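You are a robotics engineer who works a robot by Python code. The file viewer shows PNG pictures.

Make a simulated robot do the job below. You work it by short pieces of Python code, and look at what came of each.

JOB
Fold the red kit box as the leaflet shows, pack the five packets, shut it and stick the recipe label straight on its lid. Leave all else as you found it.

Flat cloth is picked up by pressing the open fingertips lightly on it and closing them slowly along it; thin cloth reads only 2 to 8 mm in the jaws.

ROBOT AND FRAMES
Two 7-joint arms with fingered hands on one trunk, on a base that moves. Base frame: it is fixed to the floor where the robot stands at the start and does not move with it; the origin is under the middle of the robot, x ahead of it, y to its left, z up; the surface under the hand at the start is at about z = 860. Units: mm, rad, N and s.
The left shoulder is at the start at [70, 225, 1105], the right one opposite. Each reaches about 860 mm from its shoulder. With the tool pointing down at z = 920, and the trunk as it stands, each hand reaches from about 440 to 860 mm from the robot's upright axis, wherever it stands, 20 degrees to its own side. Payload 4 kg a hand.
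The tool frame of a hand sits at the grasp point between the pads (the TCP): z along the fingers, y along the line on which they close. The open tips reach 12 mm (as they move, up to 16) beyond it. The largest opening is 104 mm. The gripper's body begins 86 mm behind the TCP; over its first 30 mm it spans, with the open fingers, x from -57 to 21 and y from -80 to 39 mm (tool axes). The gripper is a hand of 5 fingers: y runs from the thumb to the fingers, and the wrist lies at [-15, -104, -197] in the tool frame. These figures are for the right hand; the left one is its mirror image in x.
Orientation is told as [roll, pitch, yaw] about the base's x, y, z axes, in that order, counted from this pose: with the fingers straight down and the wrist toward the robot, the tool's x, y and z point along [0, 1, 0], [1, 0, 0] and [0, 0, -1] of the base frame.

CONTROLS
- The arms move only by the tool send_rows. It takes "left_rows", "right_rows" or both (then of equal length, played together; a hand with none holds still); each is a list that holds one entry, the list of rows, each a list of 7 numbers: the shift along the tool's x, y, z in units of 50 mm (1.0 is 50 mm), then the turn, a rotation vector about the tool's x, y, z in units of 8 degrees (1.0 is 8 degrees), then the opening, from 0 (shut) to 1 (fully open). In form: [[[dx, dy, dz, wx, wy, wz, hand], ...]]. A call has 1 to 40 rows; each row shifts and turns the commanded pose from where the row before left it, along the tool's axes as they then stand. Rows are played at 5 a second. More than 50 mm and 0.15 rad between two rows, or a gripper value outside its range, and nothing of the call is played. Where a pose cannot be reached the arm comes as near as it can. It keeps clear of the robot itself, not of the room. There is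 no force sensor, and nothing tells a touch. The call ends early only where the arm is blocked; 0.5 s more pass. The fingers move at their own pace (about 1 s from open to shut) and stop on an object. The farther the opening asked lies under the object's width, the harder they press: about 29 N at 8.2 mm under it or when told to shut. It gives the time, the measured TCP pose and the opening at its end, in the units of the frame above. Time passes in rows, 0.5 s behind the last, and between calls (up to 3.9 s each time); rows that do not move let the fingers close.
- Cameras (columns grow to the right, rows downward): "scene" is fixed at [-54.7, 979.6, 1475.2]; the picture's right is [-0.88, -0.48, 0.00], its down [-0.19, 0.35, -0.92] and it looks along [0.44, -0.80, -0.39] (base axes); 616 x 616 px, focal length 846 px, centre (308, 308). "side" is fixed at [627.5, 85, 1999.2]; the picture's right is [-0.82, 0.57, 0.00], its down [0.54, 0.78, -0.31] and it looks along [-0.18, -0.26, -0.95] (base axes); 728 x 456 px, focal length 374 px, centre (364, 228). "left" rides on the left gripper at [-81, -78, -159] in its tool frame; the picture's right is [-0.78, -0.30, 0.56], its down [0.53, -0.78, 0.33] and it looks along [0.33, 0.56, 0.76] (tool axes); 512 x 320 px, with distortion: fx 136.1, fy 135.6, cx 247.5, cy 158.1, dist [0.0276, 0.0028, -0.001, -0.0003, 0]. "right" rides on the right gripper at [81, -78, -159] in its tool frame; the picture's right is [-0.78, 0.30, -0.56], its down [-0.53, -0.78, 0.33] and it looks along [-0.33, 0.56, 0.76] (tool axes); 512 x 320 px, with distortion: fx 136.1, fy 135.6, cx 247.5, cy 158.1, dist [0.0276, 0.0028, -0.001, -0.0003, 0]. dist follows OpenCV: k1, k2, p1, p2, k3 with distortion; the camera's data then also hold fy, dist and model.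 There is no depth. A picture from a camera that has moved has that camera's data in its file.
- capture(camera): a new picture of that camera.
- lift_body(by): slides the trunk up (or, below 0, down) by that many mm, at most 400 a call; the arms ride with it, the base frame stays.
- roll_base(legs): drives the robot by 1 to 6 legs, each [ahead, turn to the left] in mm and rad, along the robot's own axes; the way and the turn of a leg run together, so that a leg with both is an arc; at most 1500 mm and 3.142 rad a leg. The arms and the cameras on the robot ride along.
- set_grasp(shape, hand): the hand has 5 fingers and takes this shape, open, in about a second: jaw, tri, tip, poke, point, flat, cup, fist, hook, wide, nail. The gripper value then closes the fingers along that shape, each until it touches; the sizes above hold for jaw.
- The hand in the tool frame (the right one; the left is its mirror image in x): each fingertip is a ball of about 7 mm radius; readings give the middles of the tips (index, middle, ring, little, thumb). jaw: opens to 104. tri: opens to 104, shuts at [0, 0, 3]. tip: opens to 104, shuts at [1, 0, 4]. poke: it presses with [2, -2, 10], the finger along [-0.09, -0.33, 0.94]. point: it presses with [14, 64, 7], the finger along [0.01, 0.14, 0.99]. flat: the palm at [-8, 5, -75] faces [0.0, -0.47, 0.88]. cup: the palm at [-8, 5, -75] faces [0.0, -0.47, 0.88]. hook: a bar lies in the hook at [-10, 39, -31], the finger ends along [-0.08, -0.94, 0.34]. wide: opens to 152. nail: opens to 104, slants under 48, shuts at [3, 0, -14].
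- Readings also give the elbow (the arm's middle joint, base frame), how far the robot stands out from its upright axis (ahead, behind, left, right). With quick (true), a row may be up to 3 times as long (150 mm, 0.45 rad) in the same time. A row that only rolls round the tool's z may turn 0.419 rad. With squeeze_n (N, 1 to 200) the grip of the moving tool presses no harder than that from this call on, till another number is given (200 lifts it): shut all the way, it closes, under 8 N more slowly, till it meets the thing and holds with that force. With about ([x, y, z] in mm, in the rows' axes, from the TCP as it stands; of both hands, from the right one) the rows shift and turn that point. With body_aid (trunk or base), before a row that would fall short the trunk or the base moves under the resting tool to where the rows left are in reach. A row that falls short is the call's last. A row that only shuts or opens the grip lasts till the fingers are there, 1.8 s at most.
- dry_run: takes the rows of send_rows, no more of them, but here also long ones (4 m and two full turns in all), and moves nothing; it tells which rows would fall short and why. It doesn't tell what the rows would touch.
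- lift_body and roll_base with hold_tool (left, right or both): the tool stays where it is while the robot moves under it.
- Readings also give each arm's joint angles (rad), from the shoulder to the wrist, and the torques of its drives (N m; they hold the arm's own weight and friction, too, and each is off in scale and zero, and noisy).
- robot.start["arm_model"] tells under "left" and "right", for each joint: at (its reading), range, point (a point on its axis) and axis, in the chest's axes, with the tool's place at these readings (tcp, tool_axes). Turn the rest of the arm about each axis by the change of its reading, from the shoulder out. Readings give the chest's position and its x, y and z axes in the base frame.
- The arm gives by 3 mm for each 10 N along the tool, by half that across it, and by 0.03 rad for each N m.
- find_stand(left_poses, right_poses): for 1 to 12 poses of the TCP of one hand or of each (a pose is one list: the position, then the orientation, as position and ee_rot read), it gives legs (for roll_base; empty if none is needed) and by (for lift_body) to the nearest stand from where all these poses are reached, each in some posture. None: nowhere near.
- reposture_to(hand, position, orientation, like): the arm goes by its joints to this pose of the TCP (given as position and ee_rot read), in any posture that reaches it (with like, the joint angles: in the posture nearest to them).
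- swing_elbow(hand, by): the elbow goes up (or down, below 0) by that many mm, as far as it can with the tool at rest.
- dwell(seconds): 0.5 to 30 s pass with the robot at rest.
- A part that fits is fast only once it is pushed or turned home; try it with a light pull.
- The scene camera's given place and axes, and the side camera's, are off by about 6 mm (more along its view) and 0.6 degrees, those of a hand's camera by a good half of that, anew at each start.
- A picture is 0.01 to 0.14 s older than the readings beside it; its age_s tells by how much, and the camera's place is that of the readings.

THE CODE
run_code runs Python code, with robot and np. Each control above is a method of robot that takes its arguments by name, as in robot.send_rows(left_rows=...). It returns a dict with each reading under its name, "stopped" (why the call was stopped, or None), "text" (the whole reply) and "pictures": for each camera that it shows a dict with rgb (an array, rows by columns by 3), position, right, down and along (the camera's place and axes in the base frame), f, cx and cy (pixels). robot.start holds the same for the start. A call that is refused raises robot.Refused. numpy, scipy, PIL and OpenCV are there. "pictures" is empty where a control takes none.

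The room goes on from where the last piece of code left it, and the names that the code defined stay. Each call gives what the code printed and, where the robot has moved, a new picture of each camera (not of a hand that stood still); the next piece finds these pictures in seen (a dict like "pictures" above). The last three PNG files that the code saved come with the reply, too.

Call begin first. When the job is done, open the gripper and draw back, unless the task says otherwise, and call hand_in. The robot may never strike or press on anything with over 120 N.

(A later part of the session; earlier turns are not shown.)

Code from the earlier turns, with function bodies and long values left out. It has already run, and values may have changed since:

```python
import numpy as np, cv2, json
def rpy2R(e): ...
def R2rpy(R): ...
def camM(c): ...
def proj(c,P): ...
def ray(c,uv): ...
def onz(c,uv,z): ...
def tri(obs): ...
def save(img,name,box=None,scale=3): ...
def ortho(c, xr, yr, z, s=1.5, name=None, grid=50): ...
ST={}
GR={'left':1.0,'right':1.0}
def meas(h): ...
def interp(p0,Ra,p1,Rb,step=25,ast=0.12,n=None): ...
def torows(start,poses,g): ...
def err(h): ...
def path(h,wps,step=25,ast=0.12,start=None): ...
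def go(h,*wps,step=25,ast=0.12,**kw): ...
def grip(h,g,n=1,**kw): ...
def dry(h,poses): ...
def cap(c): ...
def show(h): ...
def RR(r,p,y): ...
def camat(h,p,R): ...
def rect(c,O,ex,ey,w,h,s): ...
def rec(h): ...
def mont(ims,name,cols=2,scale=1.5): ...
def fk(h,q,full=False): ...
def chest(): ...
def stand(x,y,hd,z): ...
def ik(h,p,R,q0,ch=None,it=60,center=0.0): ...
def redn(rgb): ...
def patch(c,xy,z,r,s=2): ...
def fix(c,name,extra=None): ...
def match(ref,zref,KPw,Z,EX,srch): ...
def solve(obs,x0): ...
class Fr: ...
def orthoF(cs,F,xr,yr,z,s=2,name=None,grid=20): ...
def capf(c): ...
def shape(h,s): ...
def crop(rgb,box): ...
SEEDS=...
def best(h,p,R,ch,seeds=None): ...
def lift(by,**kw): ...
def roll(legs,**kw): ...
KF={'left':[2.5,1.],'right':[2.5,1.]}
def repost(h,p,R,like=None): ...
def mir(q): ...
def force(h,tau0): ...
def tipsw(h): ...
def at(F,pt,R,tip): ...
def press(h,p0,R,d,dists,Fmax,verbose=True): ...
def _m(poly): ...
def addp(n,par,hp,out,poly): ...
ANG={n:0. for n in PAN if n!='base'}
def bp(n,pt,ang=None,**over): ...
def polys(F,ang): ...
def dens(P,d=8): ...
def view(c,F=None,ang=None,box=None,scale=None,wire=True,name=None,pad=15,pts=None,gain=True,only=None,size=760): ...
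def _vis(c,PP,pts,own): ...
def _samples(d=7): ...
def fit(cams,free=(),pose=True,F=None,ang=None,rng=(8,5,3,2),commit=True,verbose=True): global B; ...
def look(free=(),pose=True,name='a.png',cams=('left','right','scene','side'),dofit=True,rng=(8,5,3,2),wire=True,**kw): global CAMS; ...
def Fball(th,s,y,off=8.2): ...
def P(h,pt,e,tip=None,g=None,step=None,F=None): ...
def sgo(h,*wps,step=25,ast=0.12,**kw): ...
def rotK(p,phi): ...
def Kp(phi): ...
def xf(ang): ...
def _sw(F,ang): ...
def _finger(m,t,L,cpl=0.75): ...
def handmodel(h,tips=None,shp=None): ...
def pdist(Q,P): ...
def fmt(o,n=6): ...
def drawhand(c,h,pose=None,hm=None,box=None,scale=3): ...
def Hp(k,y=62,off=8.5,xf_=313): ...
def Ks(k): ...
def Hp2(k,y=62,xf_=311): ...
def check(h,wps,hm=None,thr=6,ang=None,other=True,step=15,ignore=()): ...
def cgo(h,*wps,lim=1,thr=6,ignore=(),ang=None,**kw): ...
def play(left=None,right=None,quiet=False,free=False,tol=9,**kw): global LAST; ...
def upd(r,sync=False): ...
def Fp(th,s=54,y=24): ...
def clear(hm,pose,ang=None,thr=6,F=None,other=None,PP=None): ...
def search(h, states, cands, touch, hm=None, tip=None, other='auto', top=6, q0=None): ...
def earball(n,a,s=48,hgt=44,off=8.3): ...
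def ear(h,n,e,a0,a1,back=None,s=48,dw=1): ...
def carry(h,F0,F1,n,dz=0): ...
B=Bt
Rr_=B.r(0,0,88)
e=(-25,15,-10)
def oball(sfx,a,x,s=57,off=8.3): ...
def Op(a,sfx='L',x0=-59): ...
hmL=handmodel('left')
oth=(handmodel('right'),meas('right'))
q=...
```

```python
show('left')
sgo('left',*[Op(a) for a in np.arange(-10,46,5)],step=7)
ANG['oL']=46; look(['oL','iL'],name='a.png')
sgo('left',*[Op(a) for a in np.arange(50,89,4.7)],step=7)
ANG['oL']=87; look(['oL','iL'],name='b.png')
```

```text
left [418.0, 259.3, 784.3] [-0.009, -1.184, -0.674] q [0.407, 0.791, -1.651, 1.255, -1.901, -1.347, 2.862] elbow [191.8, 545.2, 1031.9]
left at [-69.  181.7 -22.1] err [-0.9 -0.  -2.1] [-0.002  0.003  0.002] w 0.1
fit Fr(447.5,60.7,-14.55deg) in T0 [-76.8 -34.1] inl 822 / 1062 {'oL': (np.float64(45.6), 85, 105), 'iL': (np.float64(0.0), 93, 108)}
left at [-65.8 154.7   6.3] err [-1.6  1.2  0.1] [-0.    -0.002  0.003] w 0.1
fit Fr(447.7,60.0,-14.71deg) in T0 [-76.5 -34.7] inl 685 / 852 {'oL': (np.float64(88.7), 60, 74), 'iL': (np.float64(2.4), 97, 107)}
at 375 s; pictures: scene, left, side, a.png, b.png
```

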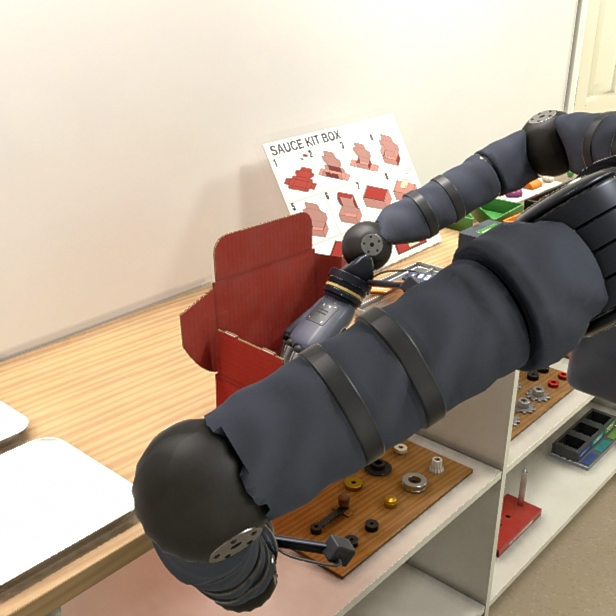

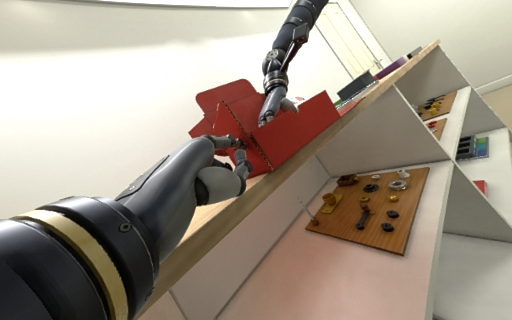

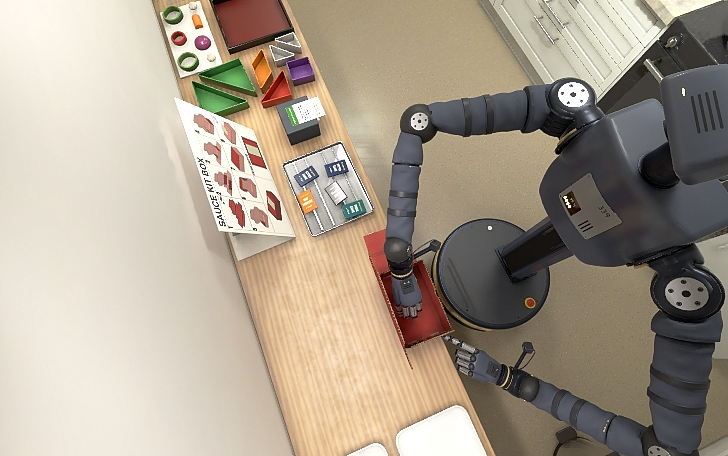

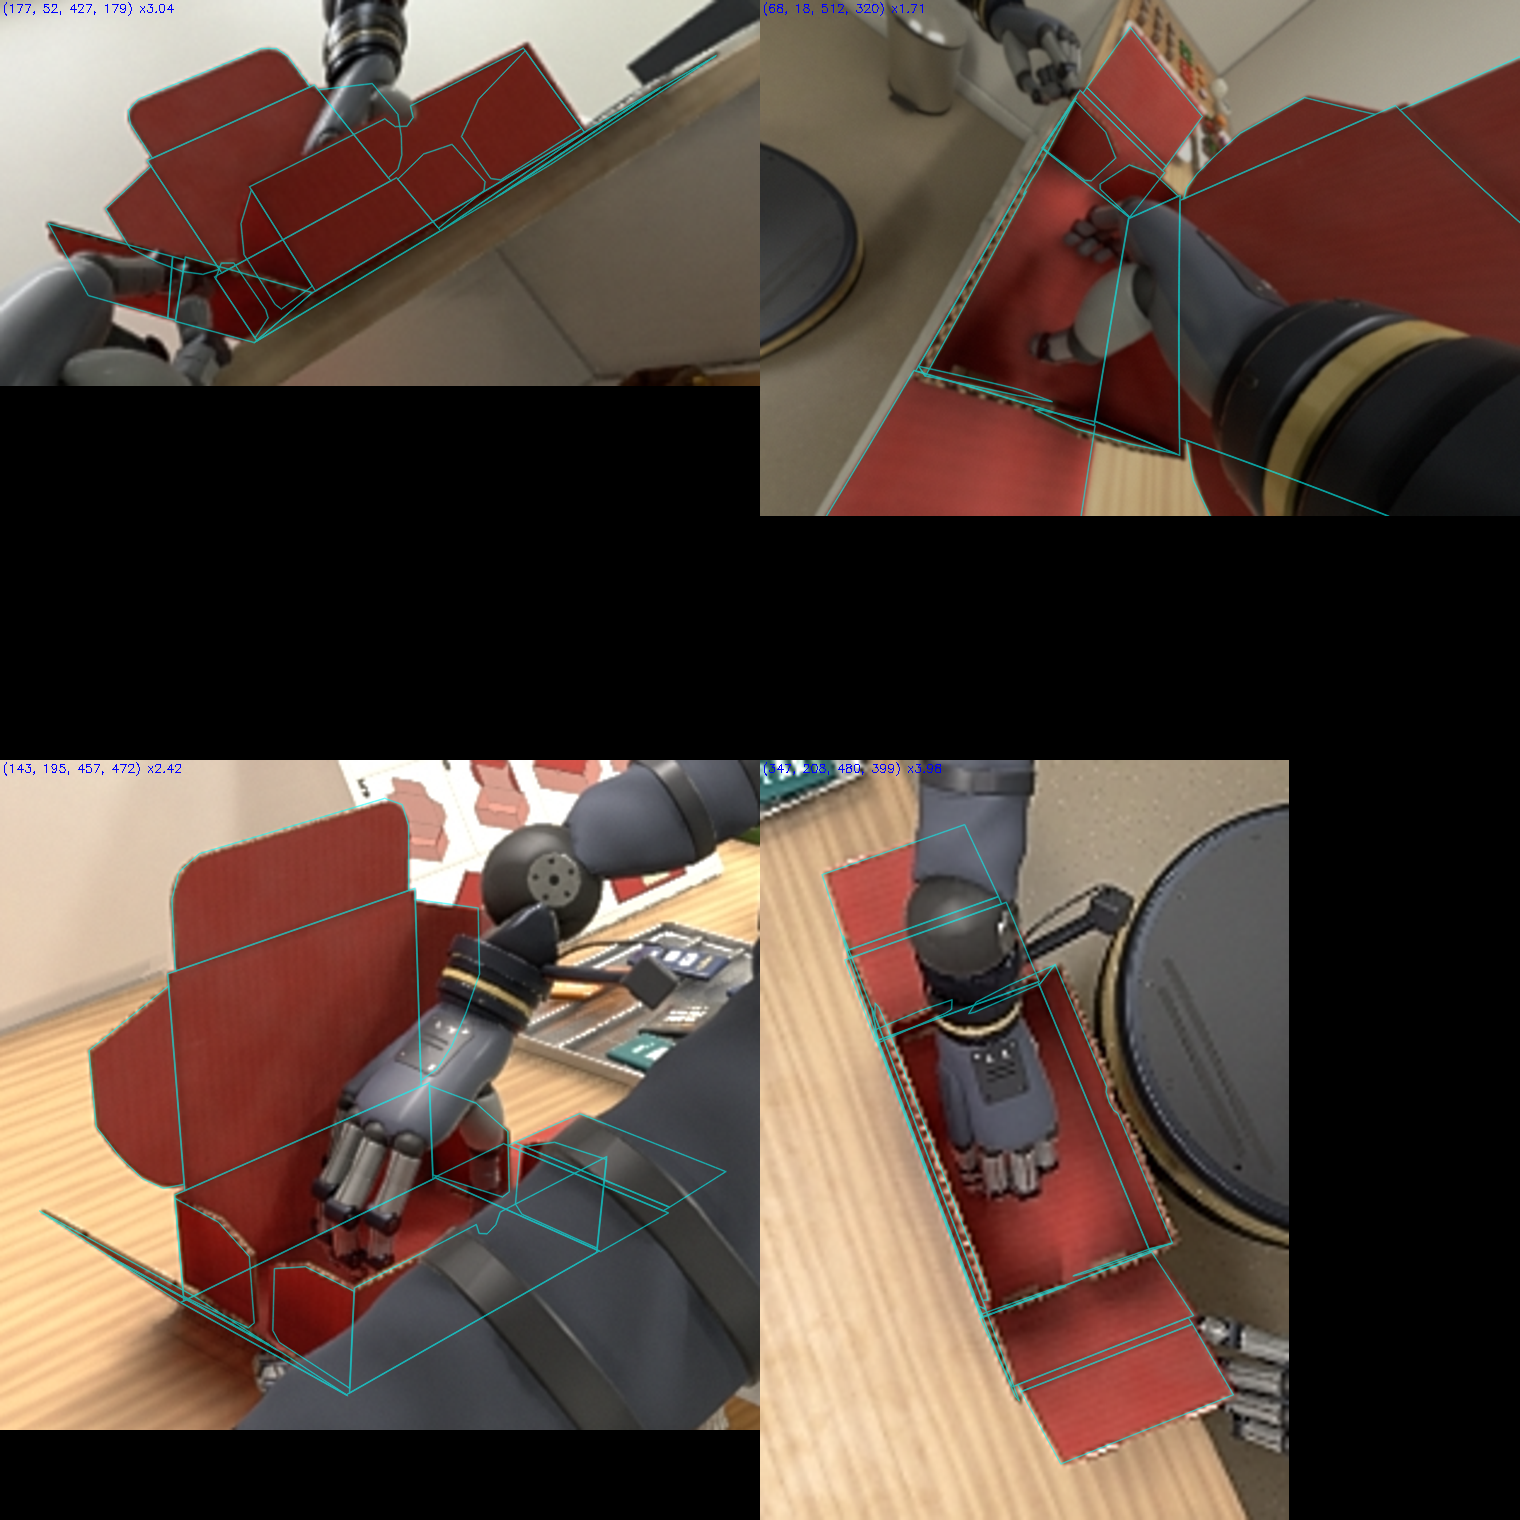

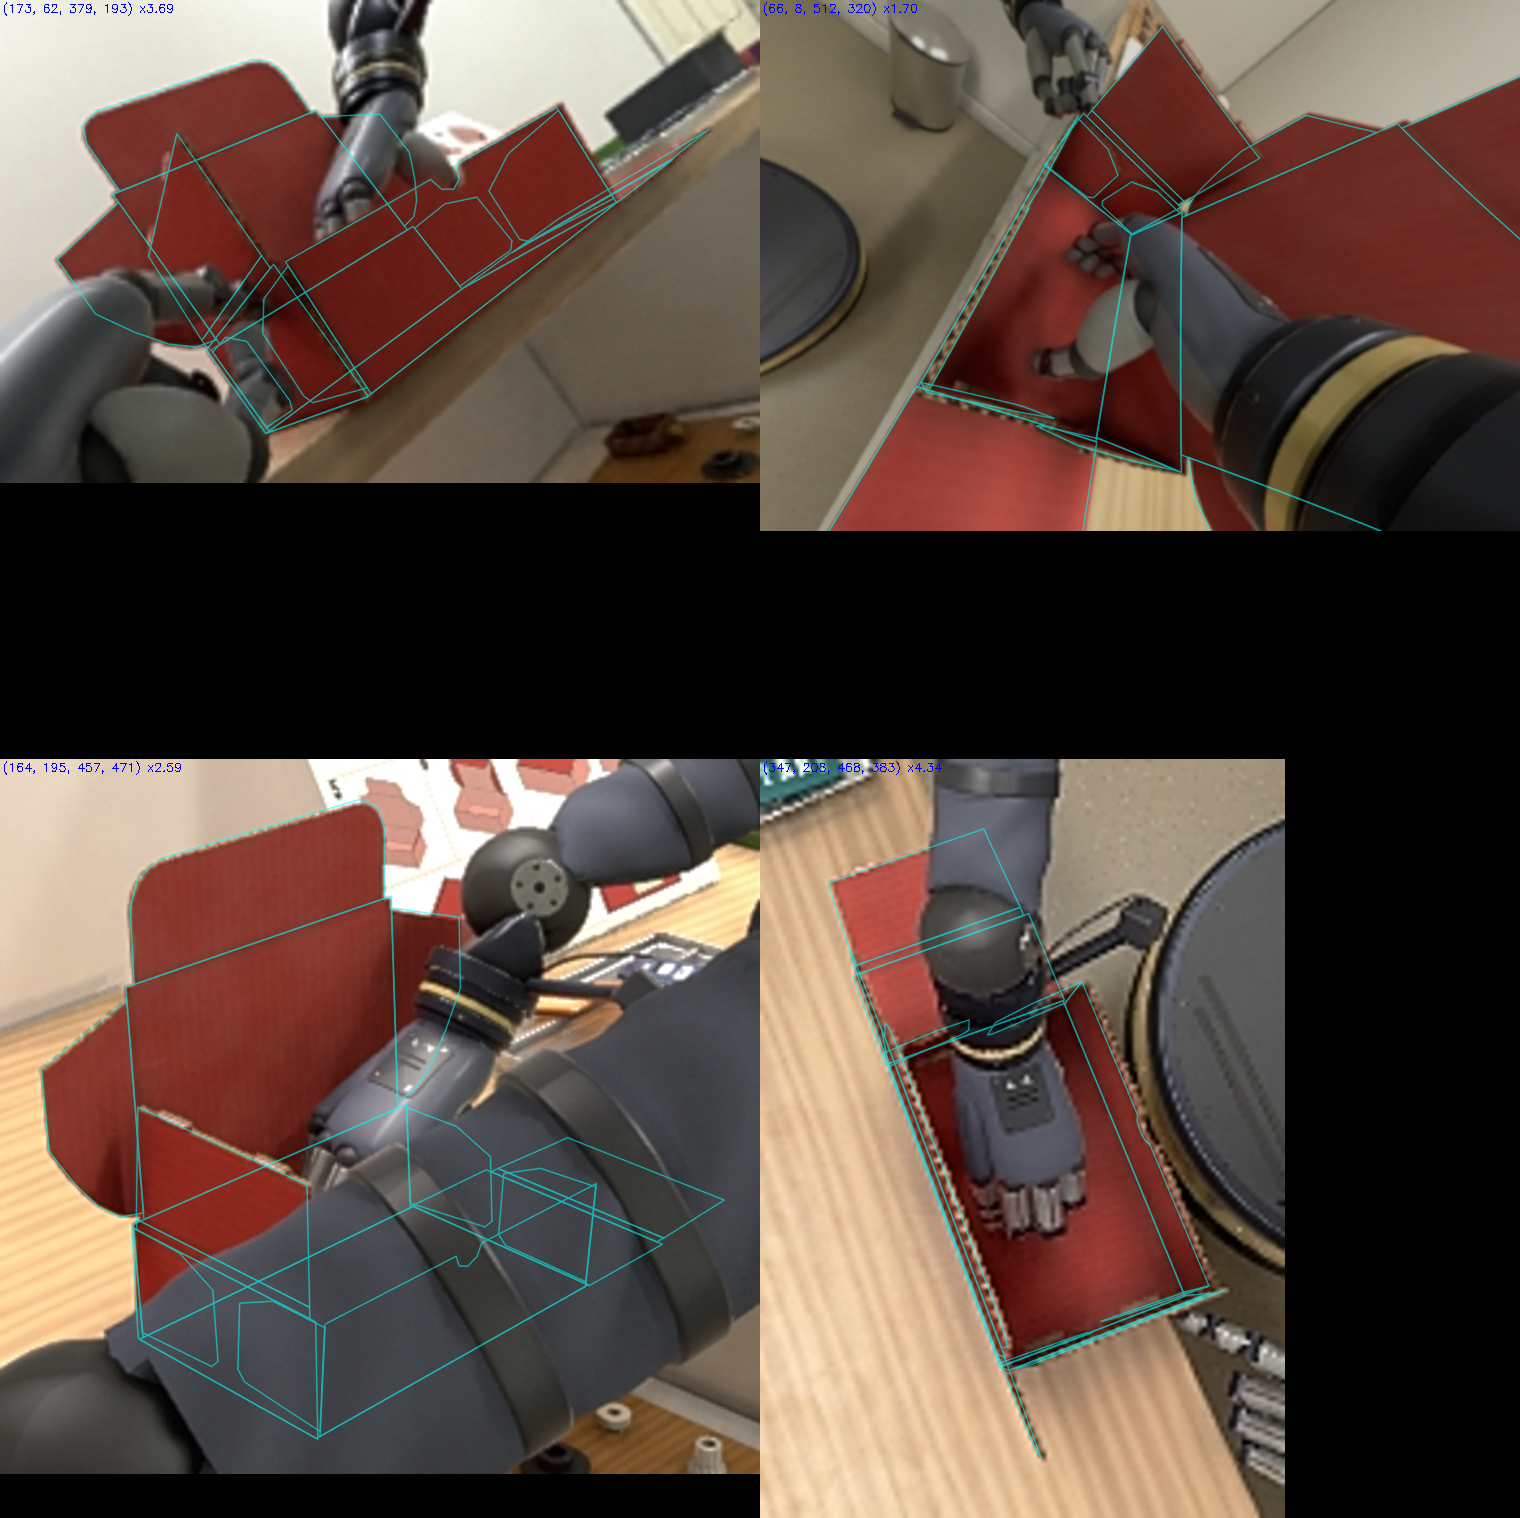

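```python
sgo('left',*[Op(a) for a in np.arange(83,39,-5.4)],step=8,free=True)
ANG['oL']=56; ANG['iL']=0
look(['oL','iL'],rng=(14,10,8,5,3,2))
cgo('left',P('left',[-110,185,45],(0,-60,-30)),P('left',[-110,230,110],(0,-30,-20)),P('left',[-40,270,170],(0,0,-30)),free=True,step=20)
sgo('right',(B.w([-2,-25,22]),B.r(0,0,88)),step=5,free=True)
grip('right',0.5,2)
sgo('right',(B.w([-2,-40,22]),B.r(0,0,88)),step=5,free=True)
print(ST['right_fingertips'],fmt(clear(handmodel('right'),(B.w([-2,-40,13]),B.r(0,0,88)),{'oL':90,'rL':50,'iL':50},25),20))
shape('left','jaw'); grip('left',0.55,2); print(ST['left_fingertips']); show('left')
```

```text
left at [-69.6 183.6 -24.7] err [-1.2 -0.2  0. ] [ 0.005 -0.002  0.004] w 95.7
fit Fr(447.5,60.6,-14.57deg) in T0 [-76.8 -34.1] inl 740 / 999 {'oL': (np.float64(54.2), 70, 94), 'iL': (np.float64(-0.4), 105, 122)}
left clearance: ok
left at [-88.5 312.5 168.3] err [-0.7 -0.8 -1.7] [ 0.001 -0.003  0.005] w 95.7
right at [ -1.6 -25.6  20.9] err [ 0.5 -0.6 -1.1] [-0.001 -0.    -0.001] w 76.8
right at [ -1.5 -26.   20.6] err [ 0.4 -0.8 -1.1] [ 0.001  0.    -0.002] w 50.9
right at [ -1.7 -40.5  22.4] err [ 0.2 -0.6  0.4] [ 0.001  0.    -0.003] w 50.8
[[5.8, 31.9, 4.1], [-11.3, 32.4, 3.5], [-27.0, 33.4, 0.6], [-42.9, 36.5, -11.7], [0.3, -32.8, 3.3]] idx3/base:-1 th3/base:-0 mid3/base:-0 idx3/table:2 th3/table:2 mid3/table:2 ring3/base:3 ring3/table:5 mid2/base:12 th1/feR:12 th2/feR:12 th3/feR:14 mid2/table:14 idx2/base:15 lit3/base:15 th2/base:16 ring2/base:17 idx2/table:17 lit3/table:18 lit3/K:18
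left at [-90.1 312.9 168.4] err [-2.1 -0.2 -1.3] [-0.001 -0.001  0.004] w 57.2
[[-6.0, 34.7, 4.7], [11.2, 36.4, 4.3], [28.1, 37.6, -0.4], [43.2, 38.2, -11.3], [0.2, -36.0, 2.7]]
left [439.0, 386.1, 1028.4] [0.0, -0.002, -0.773] q [-0.384, 2.4, -0.288, 2.128, 0.677, 0.147, 1.237] elbow [204.7, 552.2, 1473.7]
at 388 s; pictures: scene, right, left, side, a.png
```

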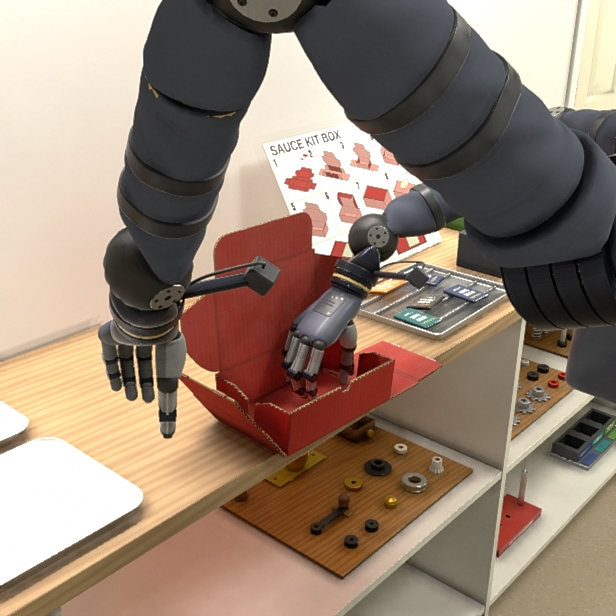

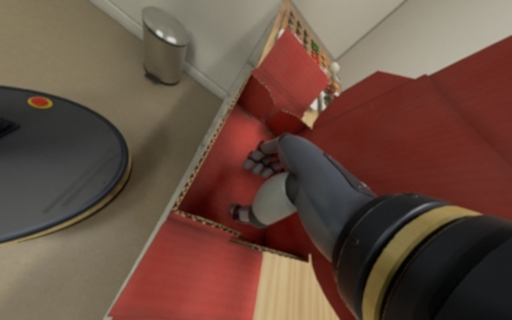

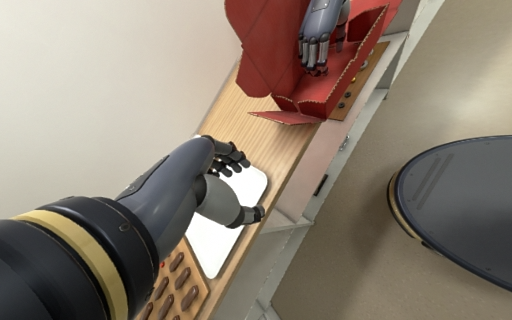

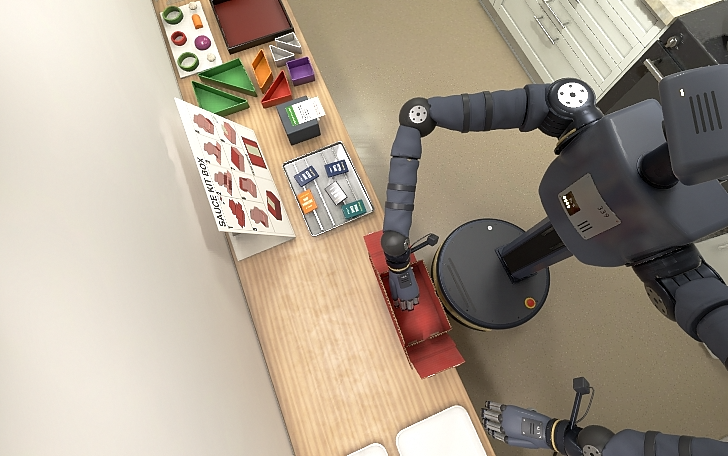

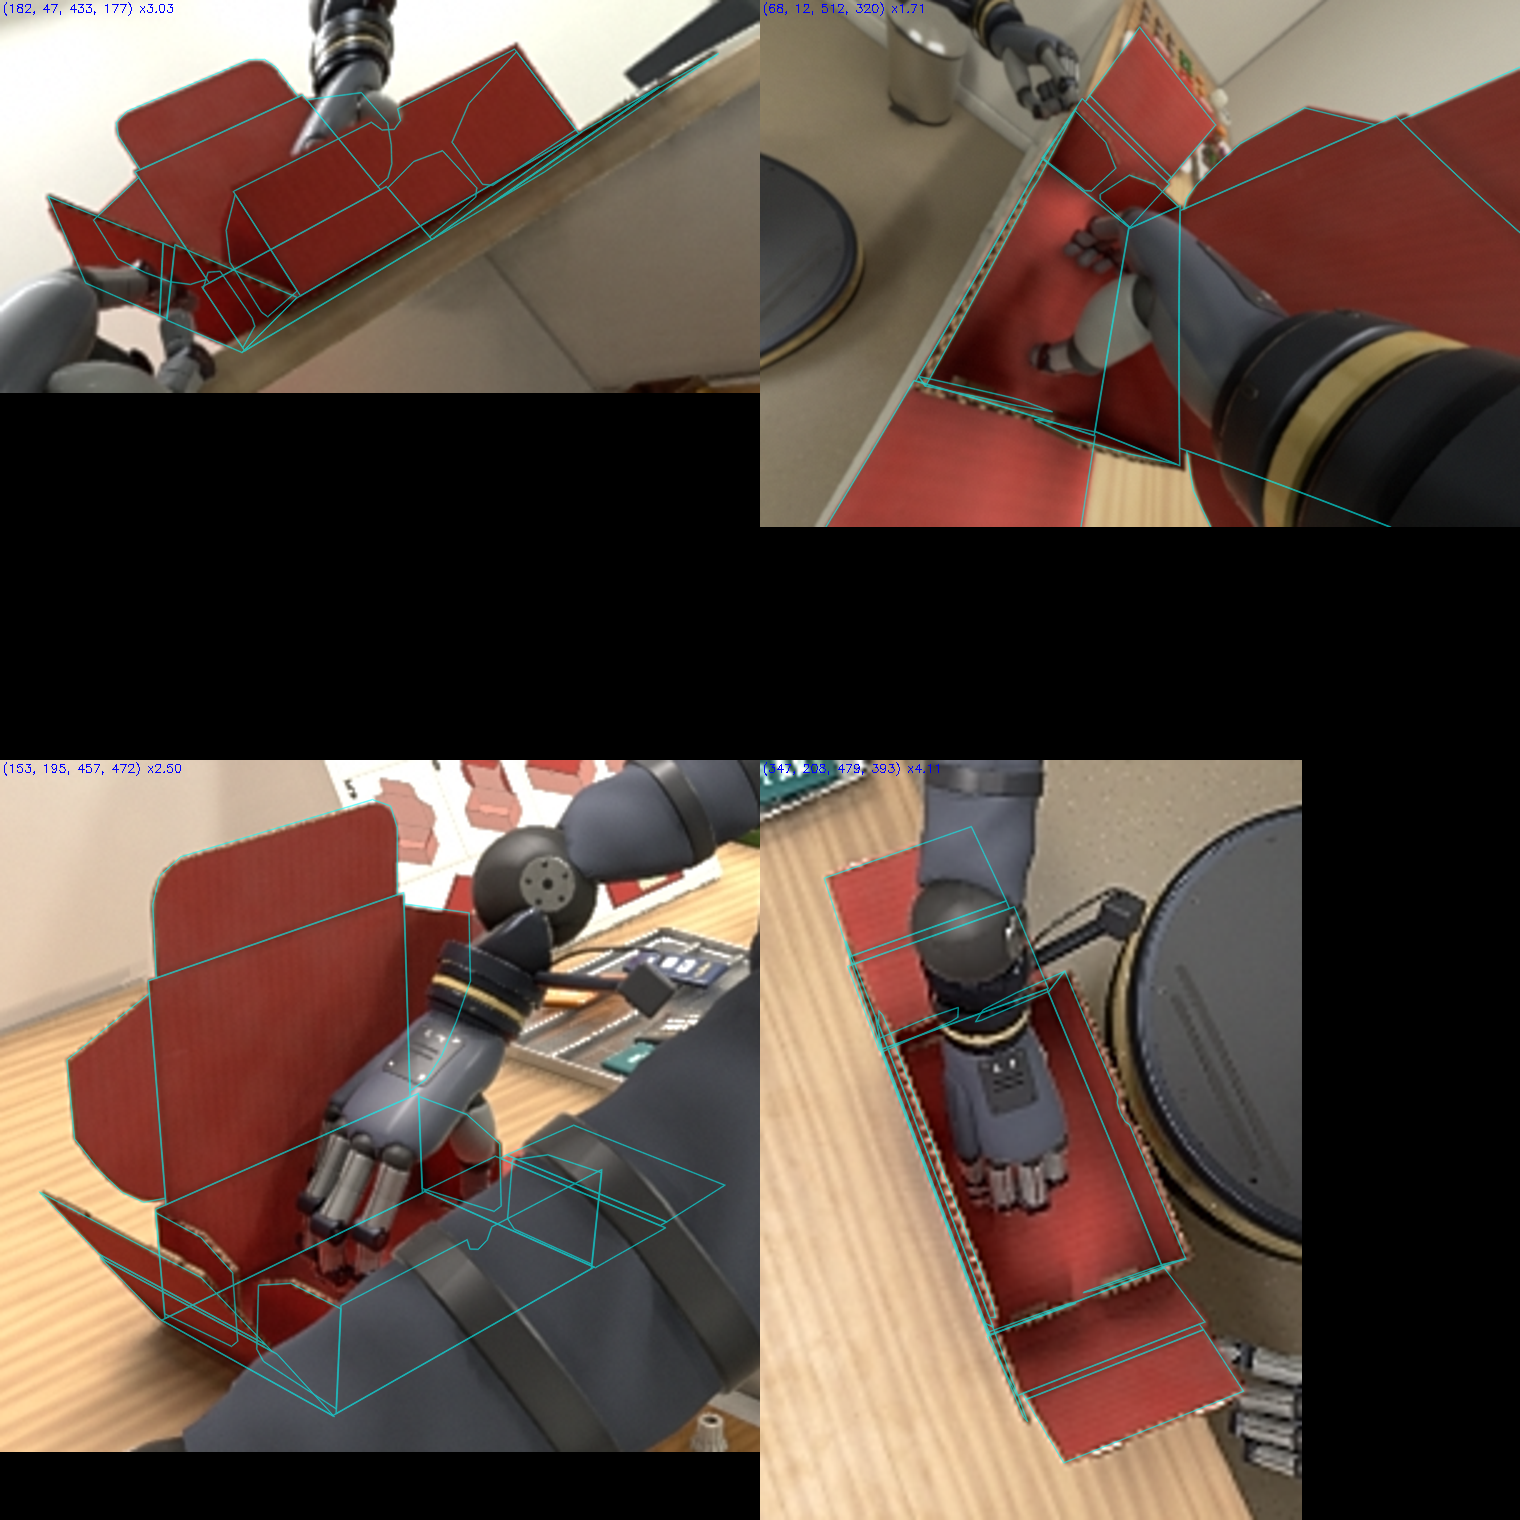

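```python
def jawtips(h,g):
    y=7.3+51.5*g; T=np.array([[-6,y-.5,3.8],[11,y,4],[27.5,y+1.2,0],[43,np.interp(g,[0,.35,.55,1],[10,28.5,38,57]),np.interp(g,[0,.6,1],[-12,-11.5,-19])],[0,-y-.3,2.7]])
    return T*[1 if h=='left' else -1,1,1]
def sideang(sfx,t):
    if t<0: o=90+t*36/36.; b=25*max(0,1+t/36.)
    else: o=90; b=25+t
    return {'o'+sfx:o,'r'+sfx:b/2,'i'+sfx:b/2}
def rollpose(sfx,t,s=47,X=-12,extra=0,thY=117.0,gq=None):
    sg=1 if sfx=='L' else -1; h='left' if sg>0 else 'right'; a=sideang(sfx,t)
    f=bp('i'+sfx,[X,sg*(182.5+s),-8.3],**a); fy=f[1]*sg+extra
    pit=np.clip(-np.degrees(np.arctan2(f[2]-46,thY-fy)),-50,0)
    g=((thY-fy)/np.cos(np.radians(pit))/2-7.3)/51.5 if t>35 else 0.6
    g=float(np.clip(g,0,0.62)) if gq is None else gq
    R=B.r(0,pit,-90*sg); tip=[0,7.3+51.5*g,4]
    return (at(B,[X,fy*sg,f[2]],R,tip),R,g),a,pit
oth=(handmodel('right'),(B.w([-2,-40,13]),B.r(0,0,88)))
TS=[-46,-36,-24,-12,0,15,35,50,65,80,95,110,125,140,155]
for seed in SEEDS['left']+[[1.3,0.6,-1.7,1.3,2.2,-0.9,-1.3]]:
    q=seed; mm=[]
    for t in TS:
        w,a,pit=rollpose('L',t); q,er,mar,pts=ik('left',w[0],w[1],q,None,50,0.25); mm.append(mar.min() if er<1 else -1)
        if t==TS[0]: q0=q.copy()
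    print(np.round(q0,2),np.round(q,2),np.round(mm,2))
for t in TS:
    w,a,pit=rollpose('L',t)
    print(t,round(pit),round(w[2],2),np.round(B.b(w[0])),fmt(clear(handmodel('left',jawtips('left',w[2]),'jaw'),w,a,9,other=oth),9))
```

```text
[ 0.63  0.6  -0.4   0.77  2.19 -1.78 -1.81] [ 0.86  0.68 -1.03  1.52  1.57 -1.21 -1.02] [0.23 0.28 0.35 0.41 0.46 0.48 0.5  0.56 0.64 0.7  0.74 0.75 0.79 0.79
 0.8 ]
[ 1.04  0.79 -1.65  0.77 -0.01  1.6   0.98] [ 1.18  0.75 -1.53  1.51 -1.27  0.94  2.08] [0.41 0.49 0.6  0.7  0.78 0.81 0.83 0.95 1.05 1.05 0.99 0.86 0.88 0.91
 0.93]
[ 0.82  0.76 -1.08  0.77 -0.41  1.63  1.15] [ 1.18  0.75 -1.53  1.51 -1.27  0.94  2.08] [0.38 0.46 0.58 0.68 0.76 0.79 0.81 0.93 1.04 1.05 0.99 0.86 0.88 0.91
 0.93]
[ 0.63  0.6  -0.42  0.77  2.21 -1.77 -1.82] [ 0.86  0.68 -1.03  1.52  1.57 -1.21 -1.02] [0.24 0.28 0.35 0.41 0.46 0.48 0.5  0.56 0.64 0.7  0.74 0.75 0.79 0.79
 0.8 ]
-46 -50 0.6 [-12. 229.  53.] mid2/iL:-7 mid3/iL:-7 ring2/iL:-7 ring3/iL:-7 idx2/iL:-6 idx3/iL:-6 lit3/iL:-1
-36 -50 0.6 [-12. 214.  68.] mid2/iL:-8 mid3/iL:-8 ring2/iL:-4 ring3/iL:-4 idx2/iL:-3 idx3/iL:-3 lit3/iL:2
-24 -50 0.6 [-12. 186.  86.] mid2/iL:-2 mid3/iL:-2 idx3/iL:1 ring3/iL:1 ring2/iL:3 idx2/iL:3 lit3/iL:7
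-12 -50 0.6 [-12. 155.  95.] mid3/iL:0 idx3/iL:1 ring3/iL:3 mid2/iL:4
0 -50 0.6 [-12. 122.  95.] mid3/iL:0 idx3/iL:0 ring3/iL:4
15 -50 0.6 [-12. 110.  90.] mid3/iL:0 idx3/iL:0 ring3/iL:4
35 -50 0.6 [-12.  96.  79.] idx3/iL:0 mid3/iL:0 th3/oL:2 ring3/iL:4 th3/feL:6
50 -41 0.58 [-12.  92.  73.] idx3/iL:0 mid3/iL:0 th3/oL:1 ring3/iL:4 th3/feL:6
65 -31 0.54 [-12.  89.  68.] idx3/iL:0 mid3/iL:0 th3/oL:1 ring3/iL:4 th3/feL:6
80 -21 0.5 [-12.  88.  61.] idx3/iL:-0 mid3/iL:0 th3/oL:1 ring3/iL:4 th3/feL:5
95 -10 0.44 [-12.  88.  55.] idx3/iL:-0 mid3/iL:0 th3/oL:1 ring3/iL:4 th3/feL:5 th2/oL:7 th2/rL:8 th3/rL:9
110 0 0.38 [-12.  90.  49.] idx3/iL:-0 mid3/iL:0 th3/oL:1 ring3/iL:4 th2/oL:4 th3/feL:5 th2/rL:5 th3/rL:6
125 0 0.3 [-12.  94.  39.] idx3/iL:-0 mid3/iL:0 th3/oL:1 ring3/iL:3 th3/feL:5 th2/oL:5 th2/rL:7
140 0 0.2 [-12.  99.  31.] idx3/iL:-0 mid3/iL:0 th3/oL:1 ring3/iL:2 th3/feL:5 th2/oL:6 lit3/iL:7
155 0 0.09 [-12. 105.  26.] idx3/iL:-0 mid3/iL:0 th3/oL:1 ring3/iL:1 idx3/feL:2 lit3/iL:3 mid3/feL:3 idx2/iL:4 th3/feL:5
at 388 s; pictures: none, as the robot has not moved
```

```python
sgo('right',(B.w([-2,-40,4.5]),B.r(0,2.0,88)),step=4,tol=15)
grip('left',0.6,2)
R50=B.r(0,-50,-90)
cgo('left',(B.w([-30,300,160]),B.r(0,-25,-70)),(B.w([-12,275,110]),R50),(B.w([-12,255,62]),R50),free=True,step=20); show('left')
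def rollrun(sfx,ts,**kw):
    h='left' if sfx=='L' else 'right'; g=GR[h]; out=[]
    for t in ts:
        w,a,pit=rollpose(sfx,t,**kw)
        if abs(w[2]-g)>=0.032: g=w[2]
        w,a,pit=rollpose(sfx,t,gq=g,**kw); out.append(w)
    t_=dry(h,out[:40])
    if not t_.startswith('every'): print(t_); raise RuntimeError
    play(**{h:out}); ANG.update(a)
sgo('left',rollpose('L',-46)[0],step=8)
rollrun('L',np.arange(-43,0.1,43/16))
look(['oL','rL','iL'],name='a.png',only=['base','oL','rL','iL','feL','keL'],pad=30)
```

```text
right at [ -2.  -37.5  14.6] err [-0.   2.5 10.1] [ 0.027 -0.003 -0.004] w 50.2
left at [-89.9 315.  168.1] err [-1.9  1.9 -1.6] [ 0.    -0.004  0.004] w 62.4
left clearance: ok
left hand would fall short: row 10, 11, 12, 13, 14, 15 (row 10: joint 1 at its end (1 is at the shoulder); short by 11.0 mm and 0.105 rad; another posture of the arm reaches the last pose; with body_aid the robot looks for a place from which the rows are in reach)
left fingertips at the last pose, as now bent (base frame): [[487.0, 286.0, 948.0], [503.0, 281.0, 948.0], [521.0, 280.0, 951.0], [537.0, 283.0, 961.0], [505.0, 333.0, 890.0]]
Traceback (most recent call last):
  File "code59", line 5, in <module>
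    cgo('left',(B.w([-30,300,160]),B.r(0,-25,-70)),(B.w([-12,275,110]),R50),(B.w([-12,255,62]),R50),free=True,step=20); show('left')
    ~~~^^^^^^^^^^^^^^^^^^^^^^^^^^^^^^^^^^^^^^^^^^^^^^^^^^^^^^^^^^^^^^^^^^^^^^^^^^^^^^^^^^^^^^^^^^^^^^^^^^^^^^^^^^^^^^^
  File "code39", line 11, in cgo
    return sgo(h,*wps,**kw)
  File "code23", line 9, in sgo
    if not t.startswith('every'): print(t); raise RuntimeError('not in reach')
                                            ^^^^^^^^^^^^^^^^^^^^^^^^^^^^^^^^^^
RuntimeError: not in reach
at 391 s; pictures: scene, right, left, side
```

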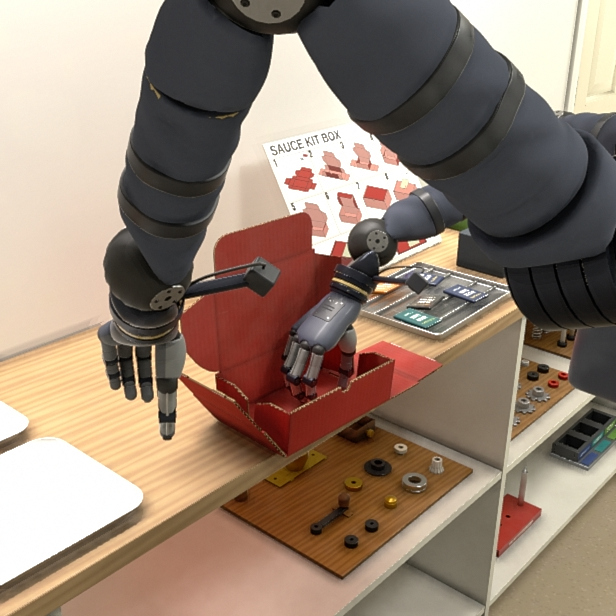

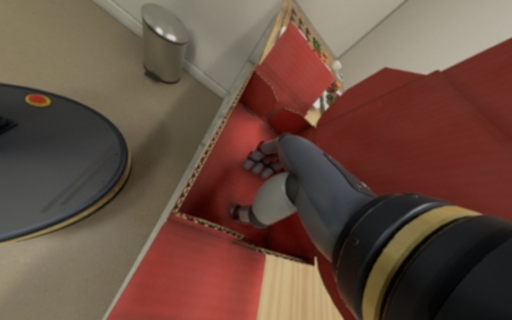

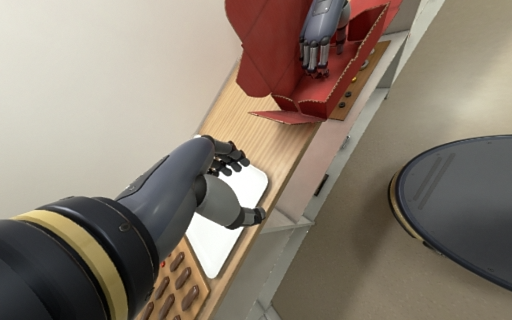

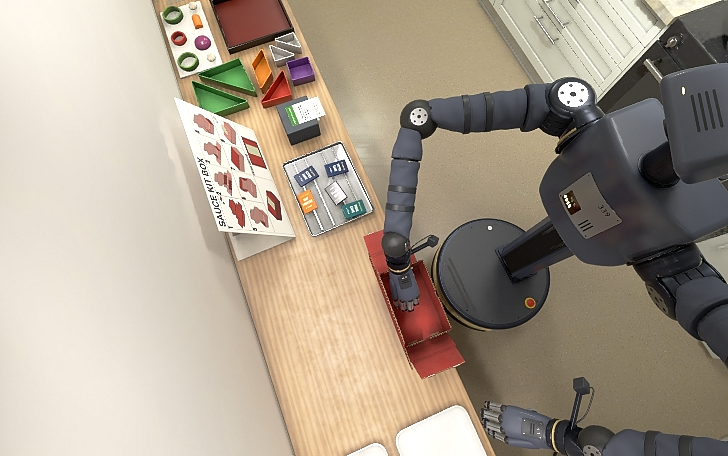

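```python
sgo('left',(B.w([-50,330,190]),B.r(0,0,-55)),free=True); show('left')
upd(robot.swing_elbow(hand='left',by=-260)); show('left'); print(err('left'))
wps=[(B.w([-30,300,160]),B.r(0,-25,-75)),(B.w([-12,275,110]),R50),(B.w([-12,255,62]),R50)]
print(dry('left',path('left',wps,20)))
```

```text
left at [-49.1 329.5 188.8] err [ 0.9 -0.6 -1.2] [-0.001  0.002 -0.001] w 62.5
left [482.8, 391.8, 1048.8] [-0.002, 0.0, -1.215] q [-0.552, 2.438, -0.173, 1.77, 0.298, 0.641, 1.333] elbow [240.6, 529.1, 1462.6]
left [482.9, 394.1, 1047.8] [-0.002, 0.0, -1.213] q [-1.124, 1.763, 1.018, 1.77, -1.058, 0.951, 2.337] elbow [192.2, 648.3, 1282.9]
(array([ 0.7,  1.7, -2. ]), array([-0.001,  0.002,  0.001]))
left hand would fall short: row 7, 8, 9, 10, 11, 12, 13 (row 7: joint 1 at its end (1 is at the shoulder); short by 3.0 mm and 0.035 rad; another posture of the arm reaches the last pose; with body_aid the robot looks for a place from which the rows are in reach)
left fingertips at the last pose, as now bent (base frame): [[487.0, 286.0, 948.0], [503.0, 281.0, 948.0], [520.0, 280.0, 951.0], [537.0, 283.0, 961.0], [505.0, 333.0, 890.0]]
at 395 s; pictures: scene, right, left, side
```

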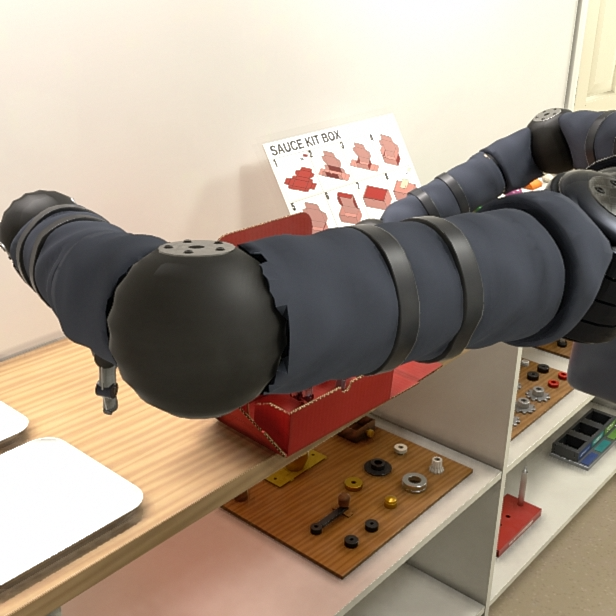

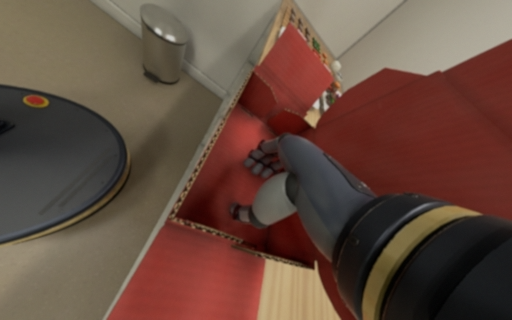

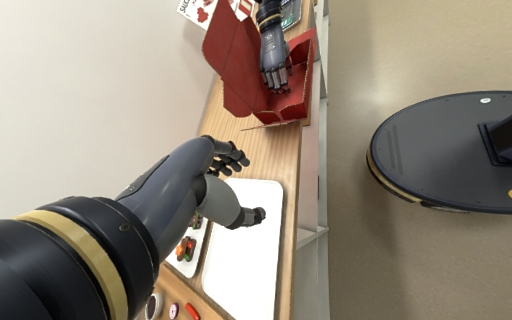

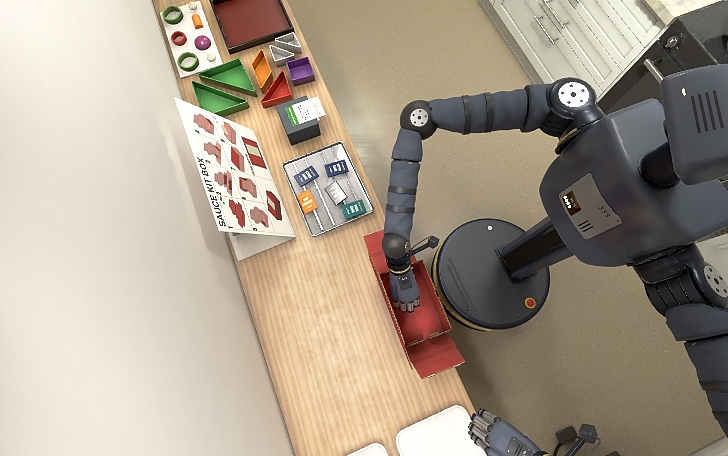

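```python
def jcheck(h,q1):
    q0=np.array(ST[h+'_joint angles']); cp,cR=chest(); hm=handmodel(h); worst=(99,); out=[]
    for f in np.linspace(0,1,13):
        P_,T_=fk(h,q0+(q1-q0)*f); ps=(cR@P_+cp,cR@T_); c_=clear(hm,ps,None,99); out.append(np.round(B.b(ps[0])))
        if c_ and c_[0]<worst: worst=c_[0]
    print('joint path',worst,np.min(out,0),np.max(out,0)); return worst[0]
pt,Rt=B.w([-60,370,250]),B.r(0,-10,-65)
sgo('left',(pt,Rt),free=True)
q1,er,mar,_=ik('left',pt,Rt,[1.6,1.1,-1.9,1.6,-1.0,0.9,2.0],None,60,0.2); print(np.round(q1,2),er,ST['left_joint angles'])
if jcheck('left',q1)>50:
    repost('left',pt,Rt,like=q1)
    print(dry('left',path('left',wps,20)))
```

```text
left at [-58.7 370.6 249.8] err [ 1.3  0.5 -0.2] [-0.002 -0.001 -0.004] w 62.5
[ 1.61  1.46 -1.55  1.6  -0.84  1.24  2.  ] 3.110952060756818e-07 [-1.014, 1.705, 1.011, 1.583, -0.749, 1.192, 1.939]
joint path (99,) [-83. 370. 241.] [-58. 413. 256.]
left reposture err [-0.2  0.4  0.3] [-0.006  0.003  0.003] [-1.161, 1.691, 1.225, 1.587, -0.785, 1.236, 1.998]
left hand would fall short: row 9, 10, 11, 12, 13, 14 (row 9: joint 1 at its end (1 is at the shoulder); short by 12.0 mm and 0.105 rad; another posture of the arm reaches the last pose; with body_aid the robot looks for a place from which the rows are in reach)
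left fingertips at the last pose, as now bent (base frame): [[487.0, 285.0, 948.0], [504.0, 281.0, 948.0], [521.0, 279.0, 952.0], [537.0, 283.0, 961.0], [506.0, 332.0, 890.0]]
at 402 s; pictures: scene, left, side
```

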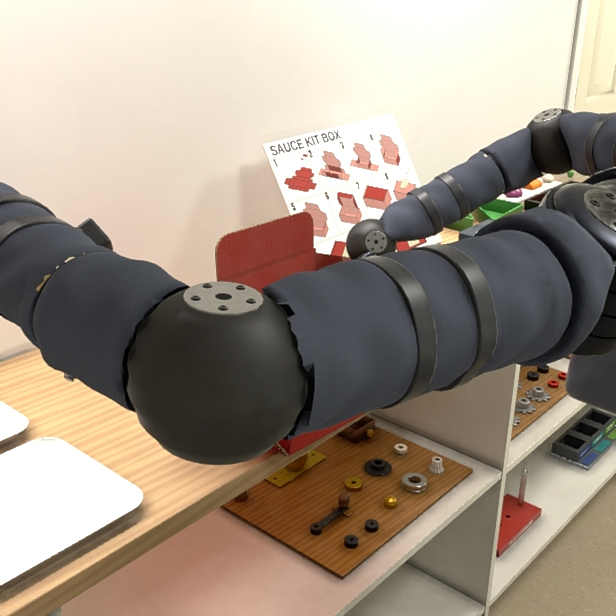

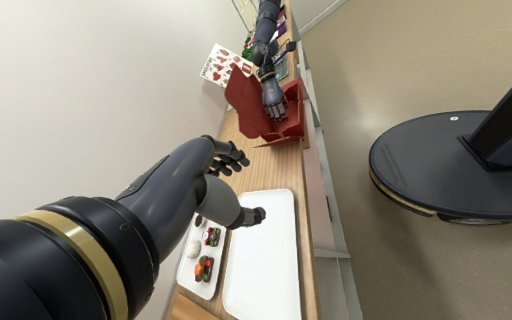

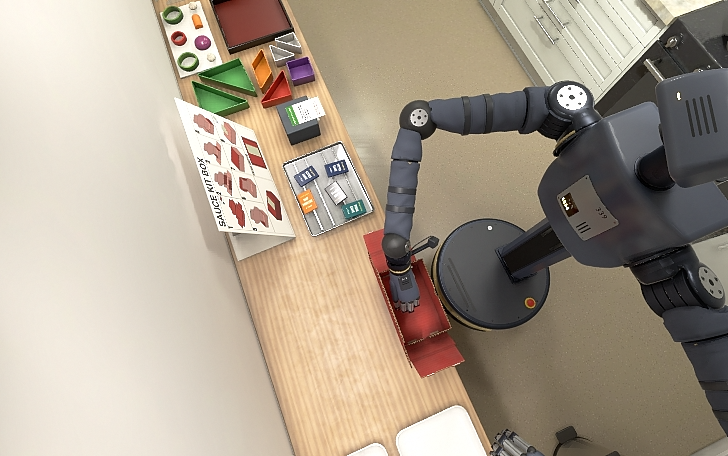

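```python
pt,Rt=B.w([-70,300,210]),B.r(0,-10,-60)
q1,er,mar,_=ik('left',pt,Rt,[1.0,0.9,-1.1,1.8,1.4,-1.2,0.0],None,60,0.2); print(np.round(q1,2),er)
q2,er,mar,_=ik('left',pt,Rt,[1.0,0.9,-1.1,1.8,-1.4,1.2,2.4],None,60,0.2); print(np.round(q2,2),er)
jcheck('left',q1); jcheck('left',q2)
```

```text
[ 0.8   1.45 -0.75  1.87  2.09 -1.05 -0.84] 1.3941279327456266e-06
[ 0.96  1.47 -0.92  1.87 -1.03  1.03  2.28] 2.0720394715740266e-06
joint path (99,) [-70. 300. 210.] [ 77. 469. 412.]
joint path (99,) [-81. 300. 210.] [-61. 384. 250.]
at 402 s; pictures: none, as the robot has not moved
```

```python
for p_,e in(([-12,290,170],(0,-35,-90)),([-120,200,230],(0,0,-40)),([-60,260,190],(0,-30,-80))):
    pt,Rt=B.w(p_),B.r(*e)
    q2,er,mar,_=ik('left',pt,Rt,[1.0,0.9,-1.3,1.4,-0.8,1.2,1.8],None,60,0.2); print(p_,np.round(q2,2),er); jcheck('left',q2)
```

```text
[-12, 290, 170] [ 1.13  1.05 -1.23  1.1  -0.48  1.54  1.44] 2.423834562178916e-06
joint path (91.3, 'mid3', 'iL') [-103.  290.  149.] [-12. 445. 250.]
[-120, 200, 230] [ 1.35  1.39 -1.18  2.33 -1.62  1.1   3.  ] 126.09332779628694
joint path (99,) [-111.  211.  216.] [-61. 373. 250.]
[-60, 260, 190] [ 0.98  1.32 -1.09  1.61 -0.54  1.16  1.65] 0.00036846422440455894
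joint path (89.4, 'idx3', 'iL') [-87. 260. 189.] [-60. 393. 250.]
at 402 s; pictures: none, as the robot has not moved
```

```python
pt,Rt=B.w([-12,300,180]),B.r(0,-35,-90)
q2,er,mar,_=ik('left',pt,Rt,[1.0,0.9,-1.3,1.4,-0.8,1.2,1.8],None,60,0.2)
repost('left',pt,Rt,like=q2)
wps=[(B.w([-12,275,110]),R50),(B.w([-12,255,62]),R50)]
print(dry('left',path('left',wps,20)))
```

```text
left reposture err [1.4 1.1 0.8] [-0.    -0.001 -0.001] [-1.178, 2.356, 0.25, 1.084, 0.499, 1.578, 0.878]
left hand would fall short: row 1, 2, 3, 4, 5, 6, 7 (row 1: joint 1 at its end (1 is at the shoulder); short by 17.0 mm and 0.07 rad; another posture of the arm reaches the last pose; with body_aid the robot looks for a place from which the rows are in reach)
left fingertips at the last pose, as now bent (base frame): [[487.0, 286.0, 949.0], [504.0, 282.0, 949.0], [521.0, 280.0, 952.0], [537.0, 283.0, 961.0], [506.0, 333.0, 890.0]]
at 407 s; pictures: scene, left, side
```

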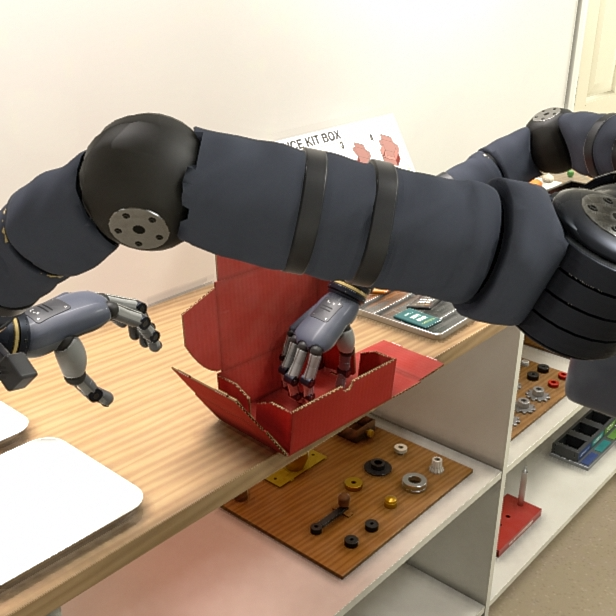

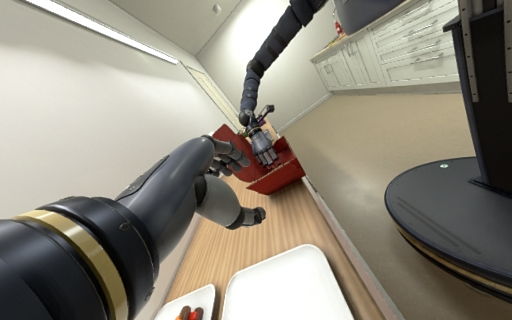

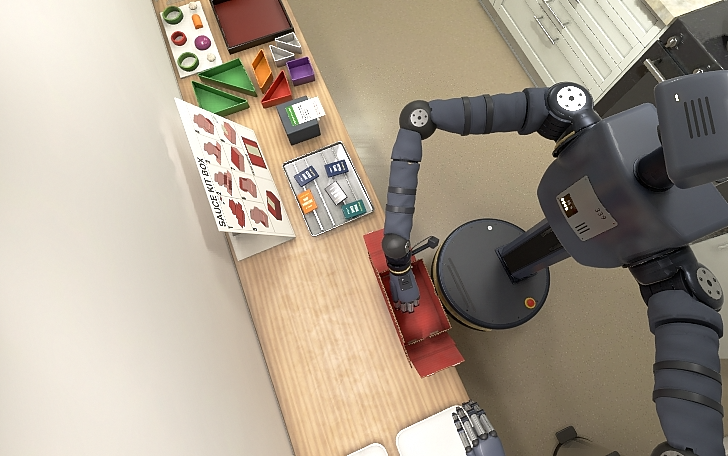

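```python
cp,cR=chest()
Pq,Tq,pts,_=fk('left',[0,np.pi/2,0.0,1.65,-0.8,1.2,2.0],True); W=cR@pts[5]+cp; print(B.b(W))
Rt=B.r(0,-10,-62); pt=W-Rt@np.array([15,-104,-197.])-B.R@[6,0,0]; print(B.b(pt))
cgo('left',(B.w([-50,340,230]),B.r(0,-20,-75)),(pt,Rt),free=True); show('left')
upd(robot.swing_elbow(hand='left',by=-320)); show('left'); print(err('left'))
```

```text
[-139.98414237  520.26380856  382.68372168]
[-95.08506821 392.58575571 206.73600481]
left clearance: ok
left at [-96.7 394.3 206. ] err [-1.7  1.6 -0.7] [-0.003  0.001 -0.002] w 62.5
left [453.0, 466.5, 1066.0] [-0.003, -0.177, -1.338] q [-0.363, 2.29, -0.407, 1.663, 0.304, 0.983, 1.096] elbow [196.9, 579.5, 1436.5]
left [453.2, 465.2, 1066.7] [-0.002, -0.174, -1.338] q [0.332, 1.627, -0.367, 1.663, -0.759, 1.173, 1.916] elbow [137.9, 669.1, 1252.7]
(array([-0.6,  0.1,  0.2]), array([ 0.001,  0.001, -0.001]))
at 412 s; pictures: scene, left, side
```

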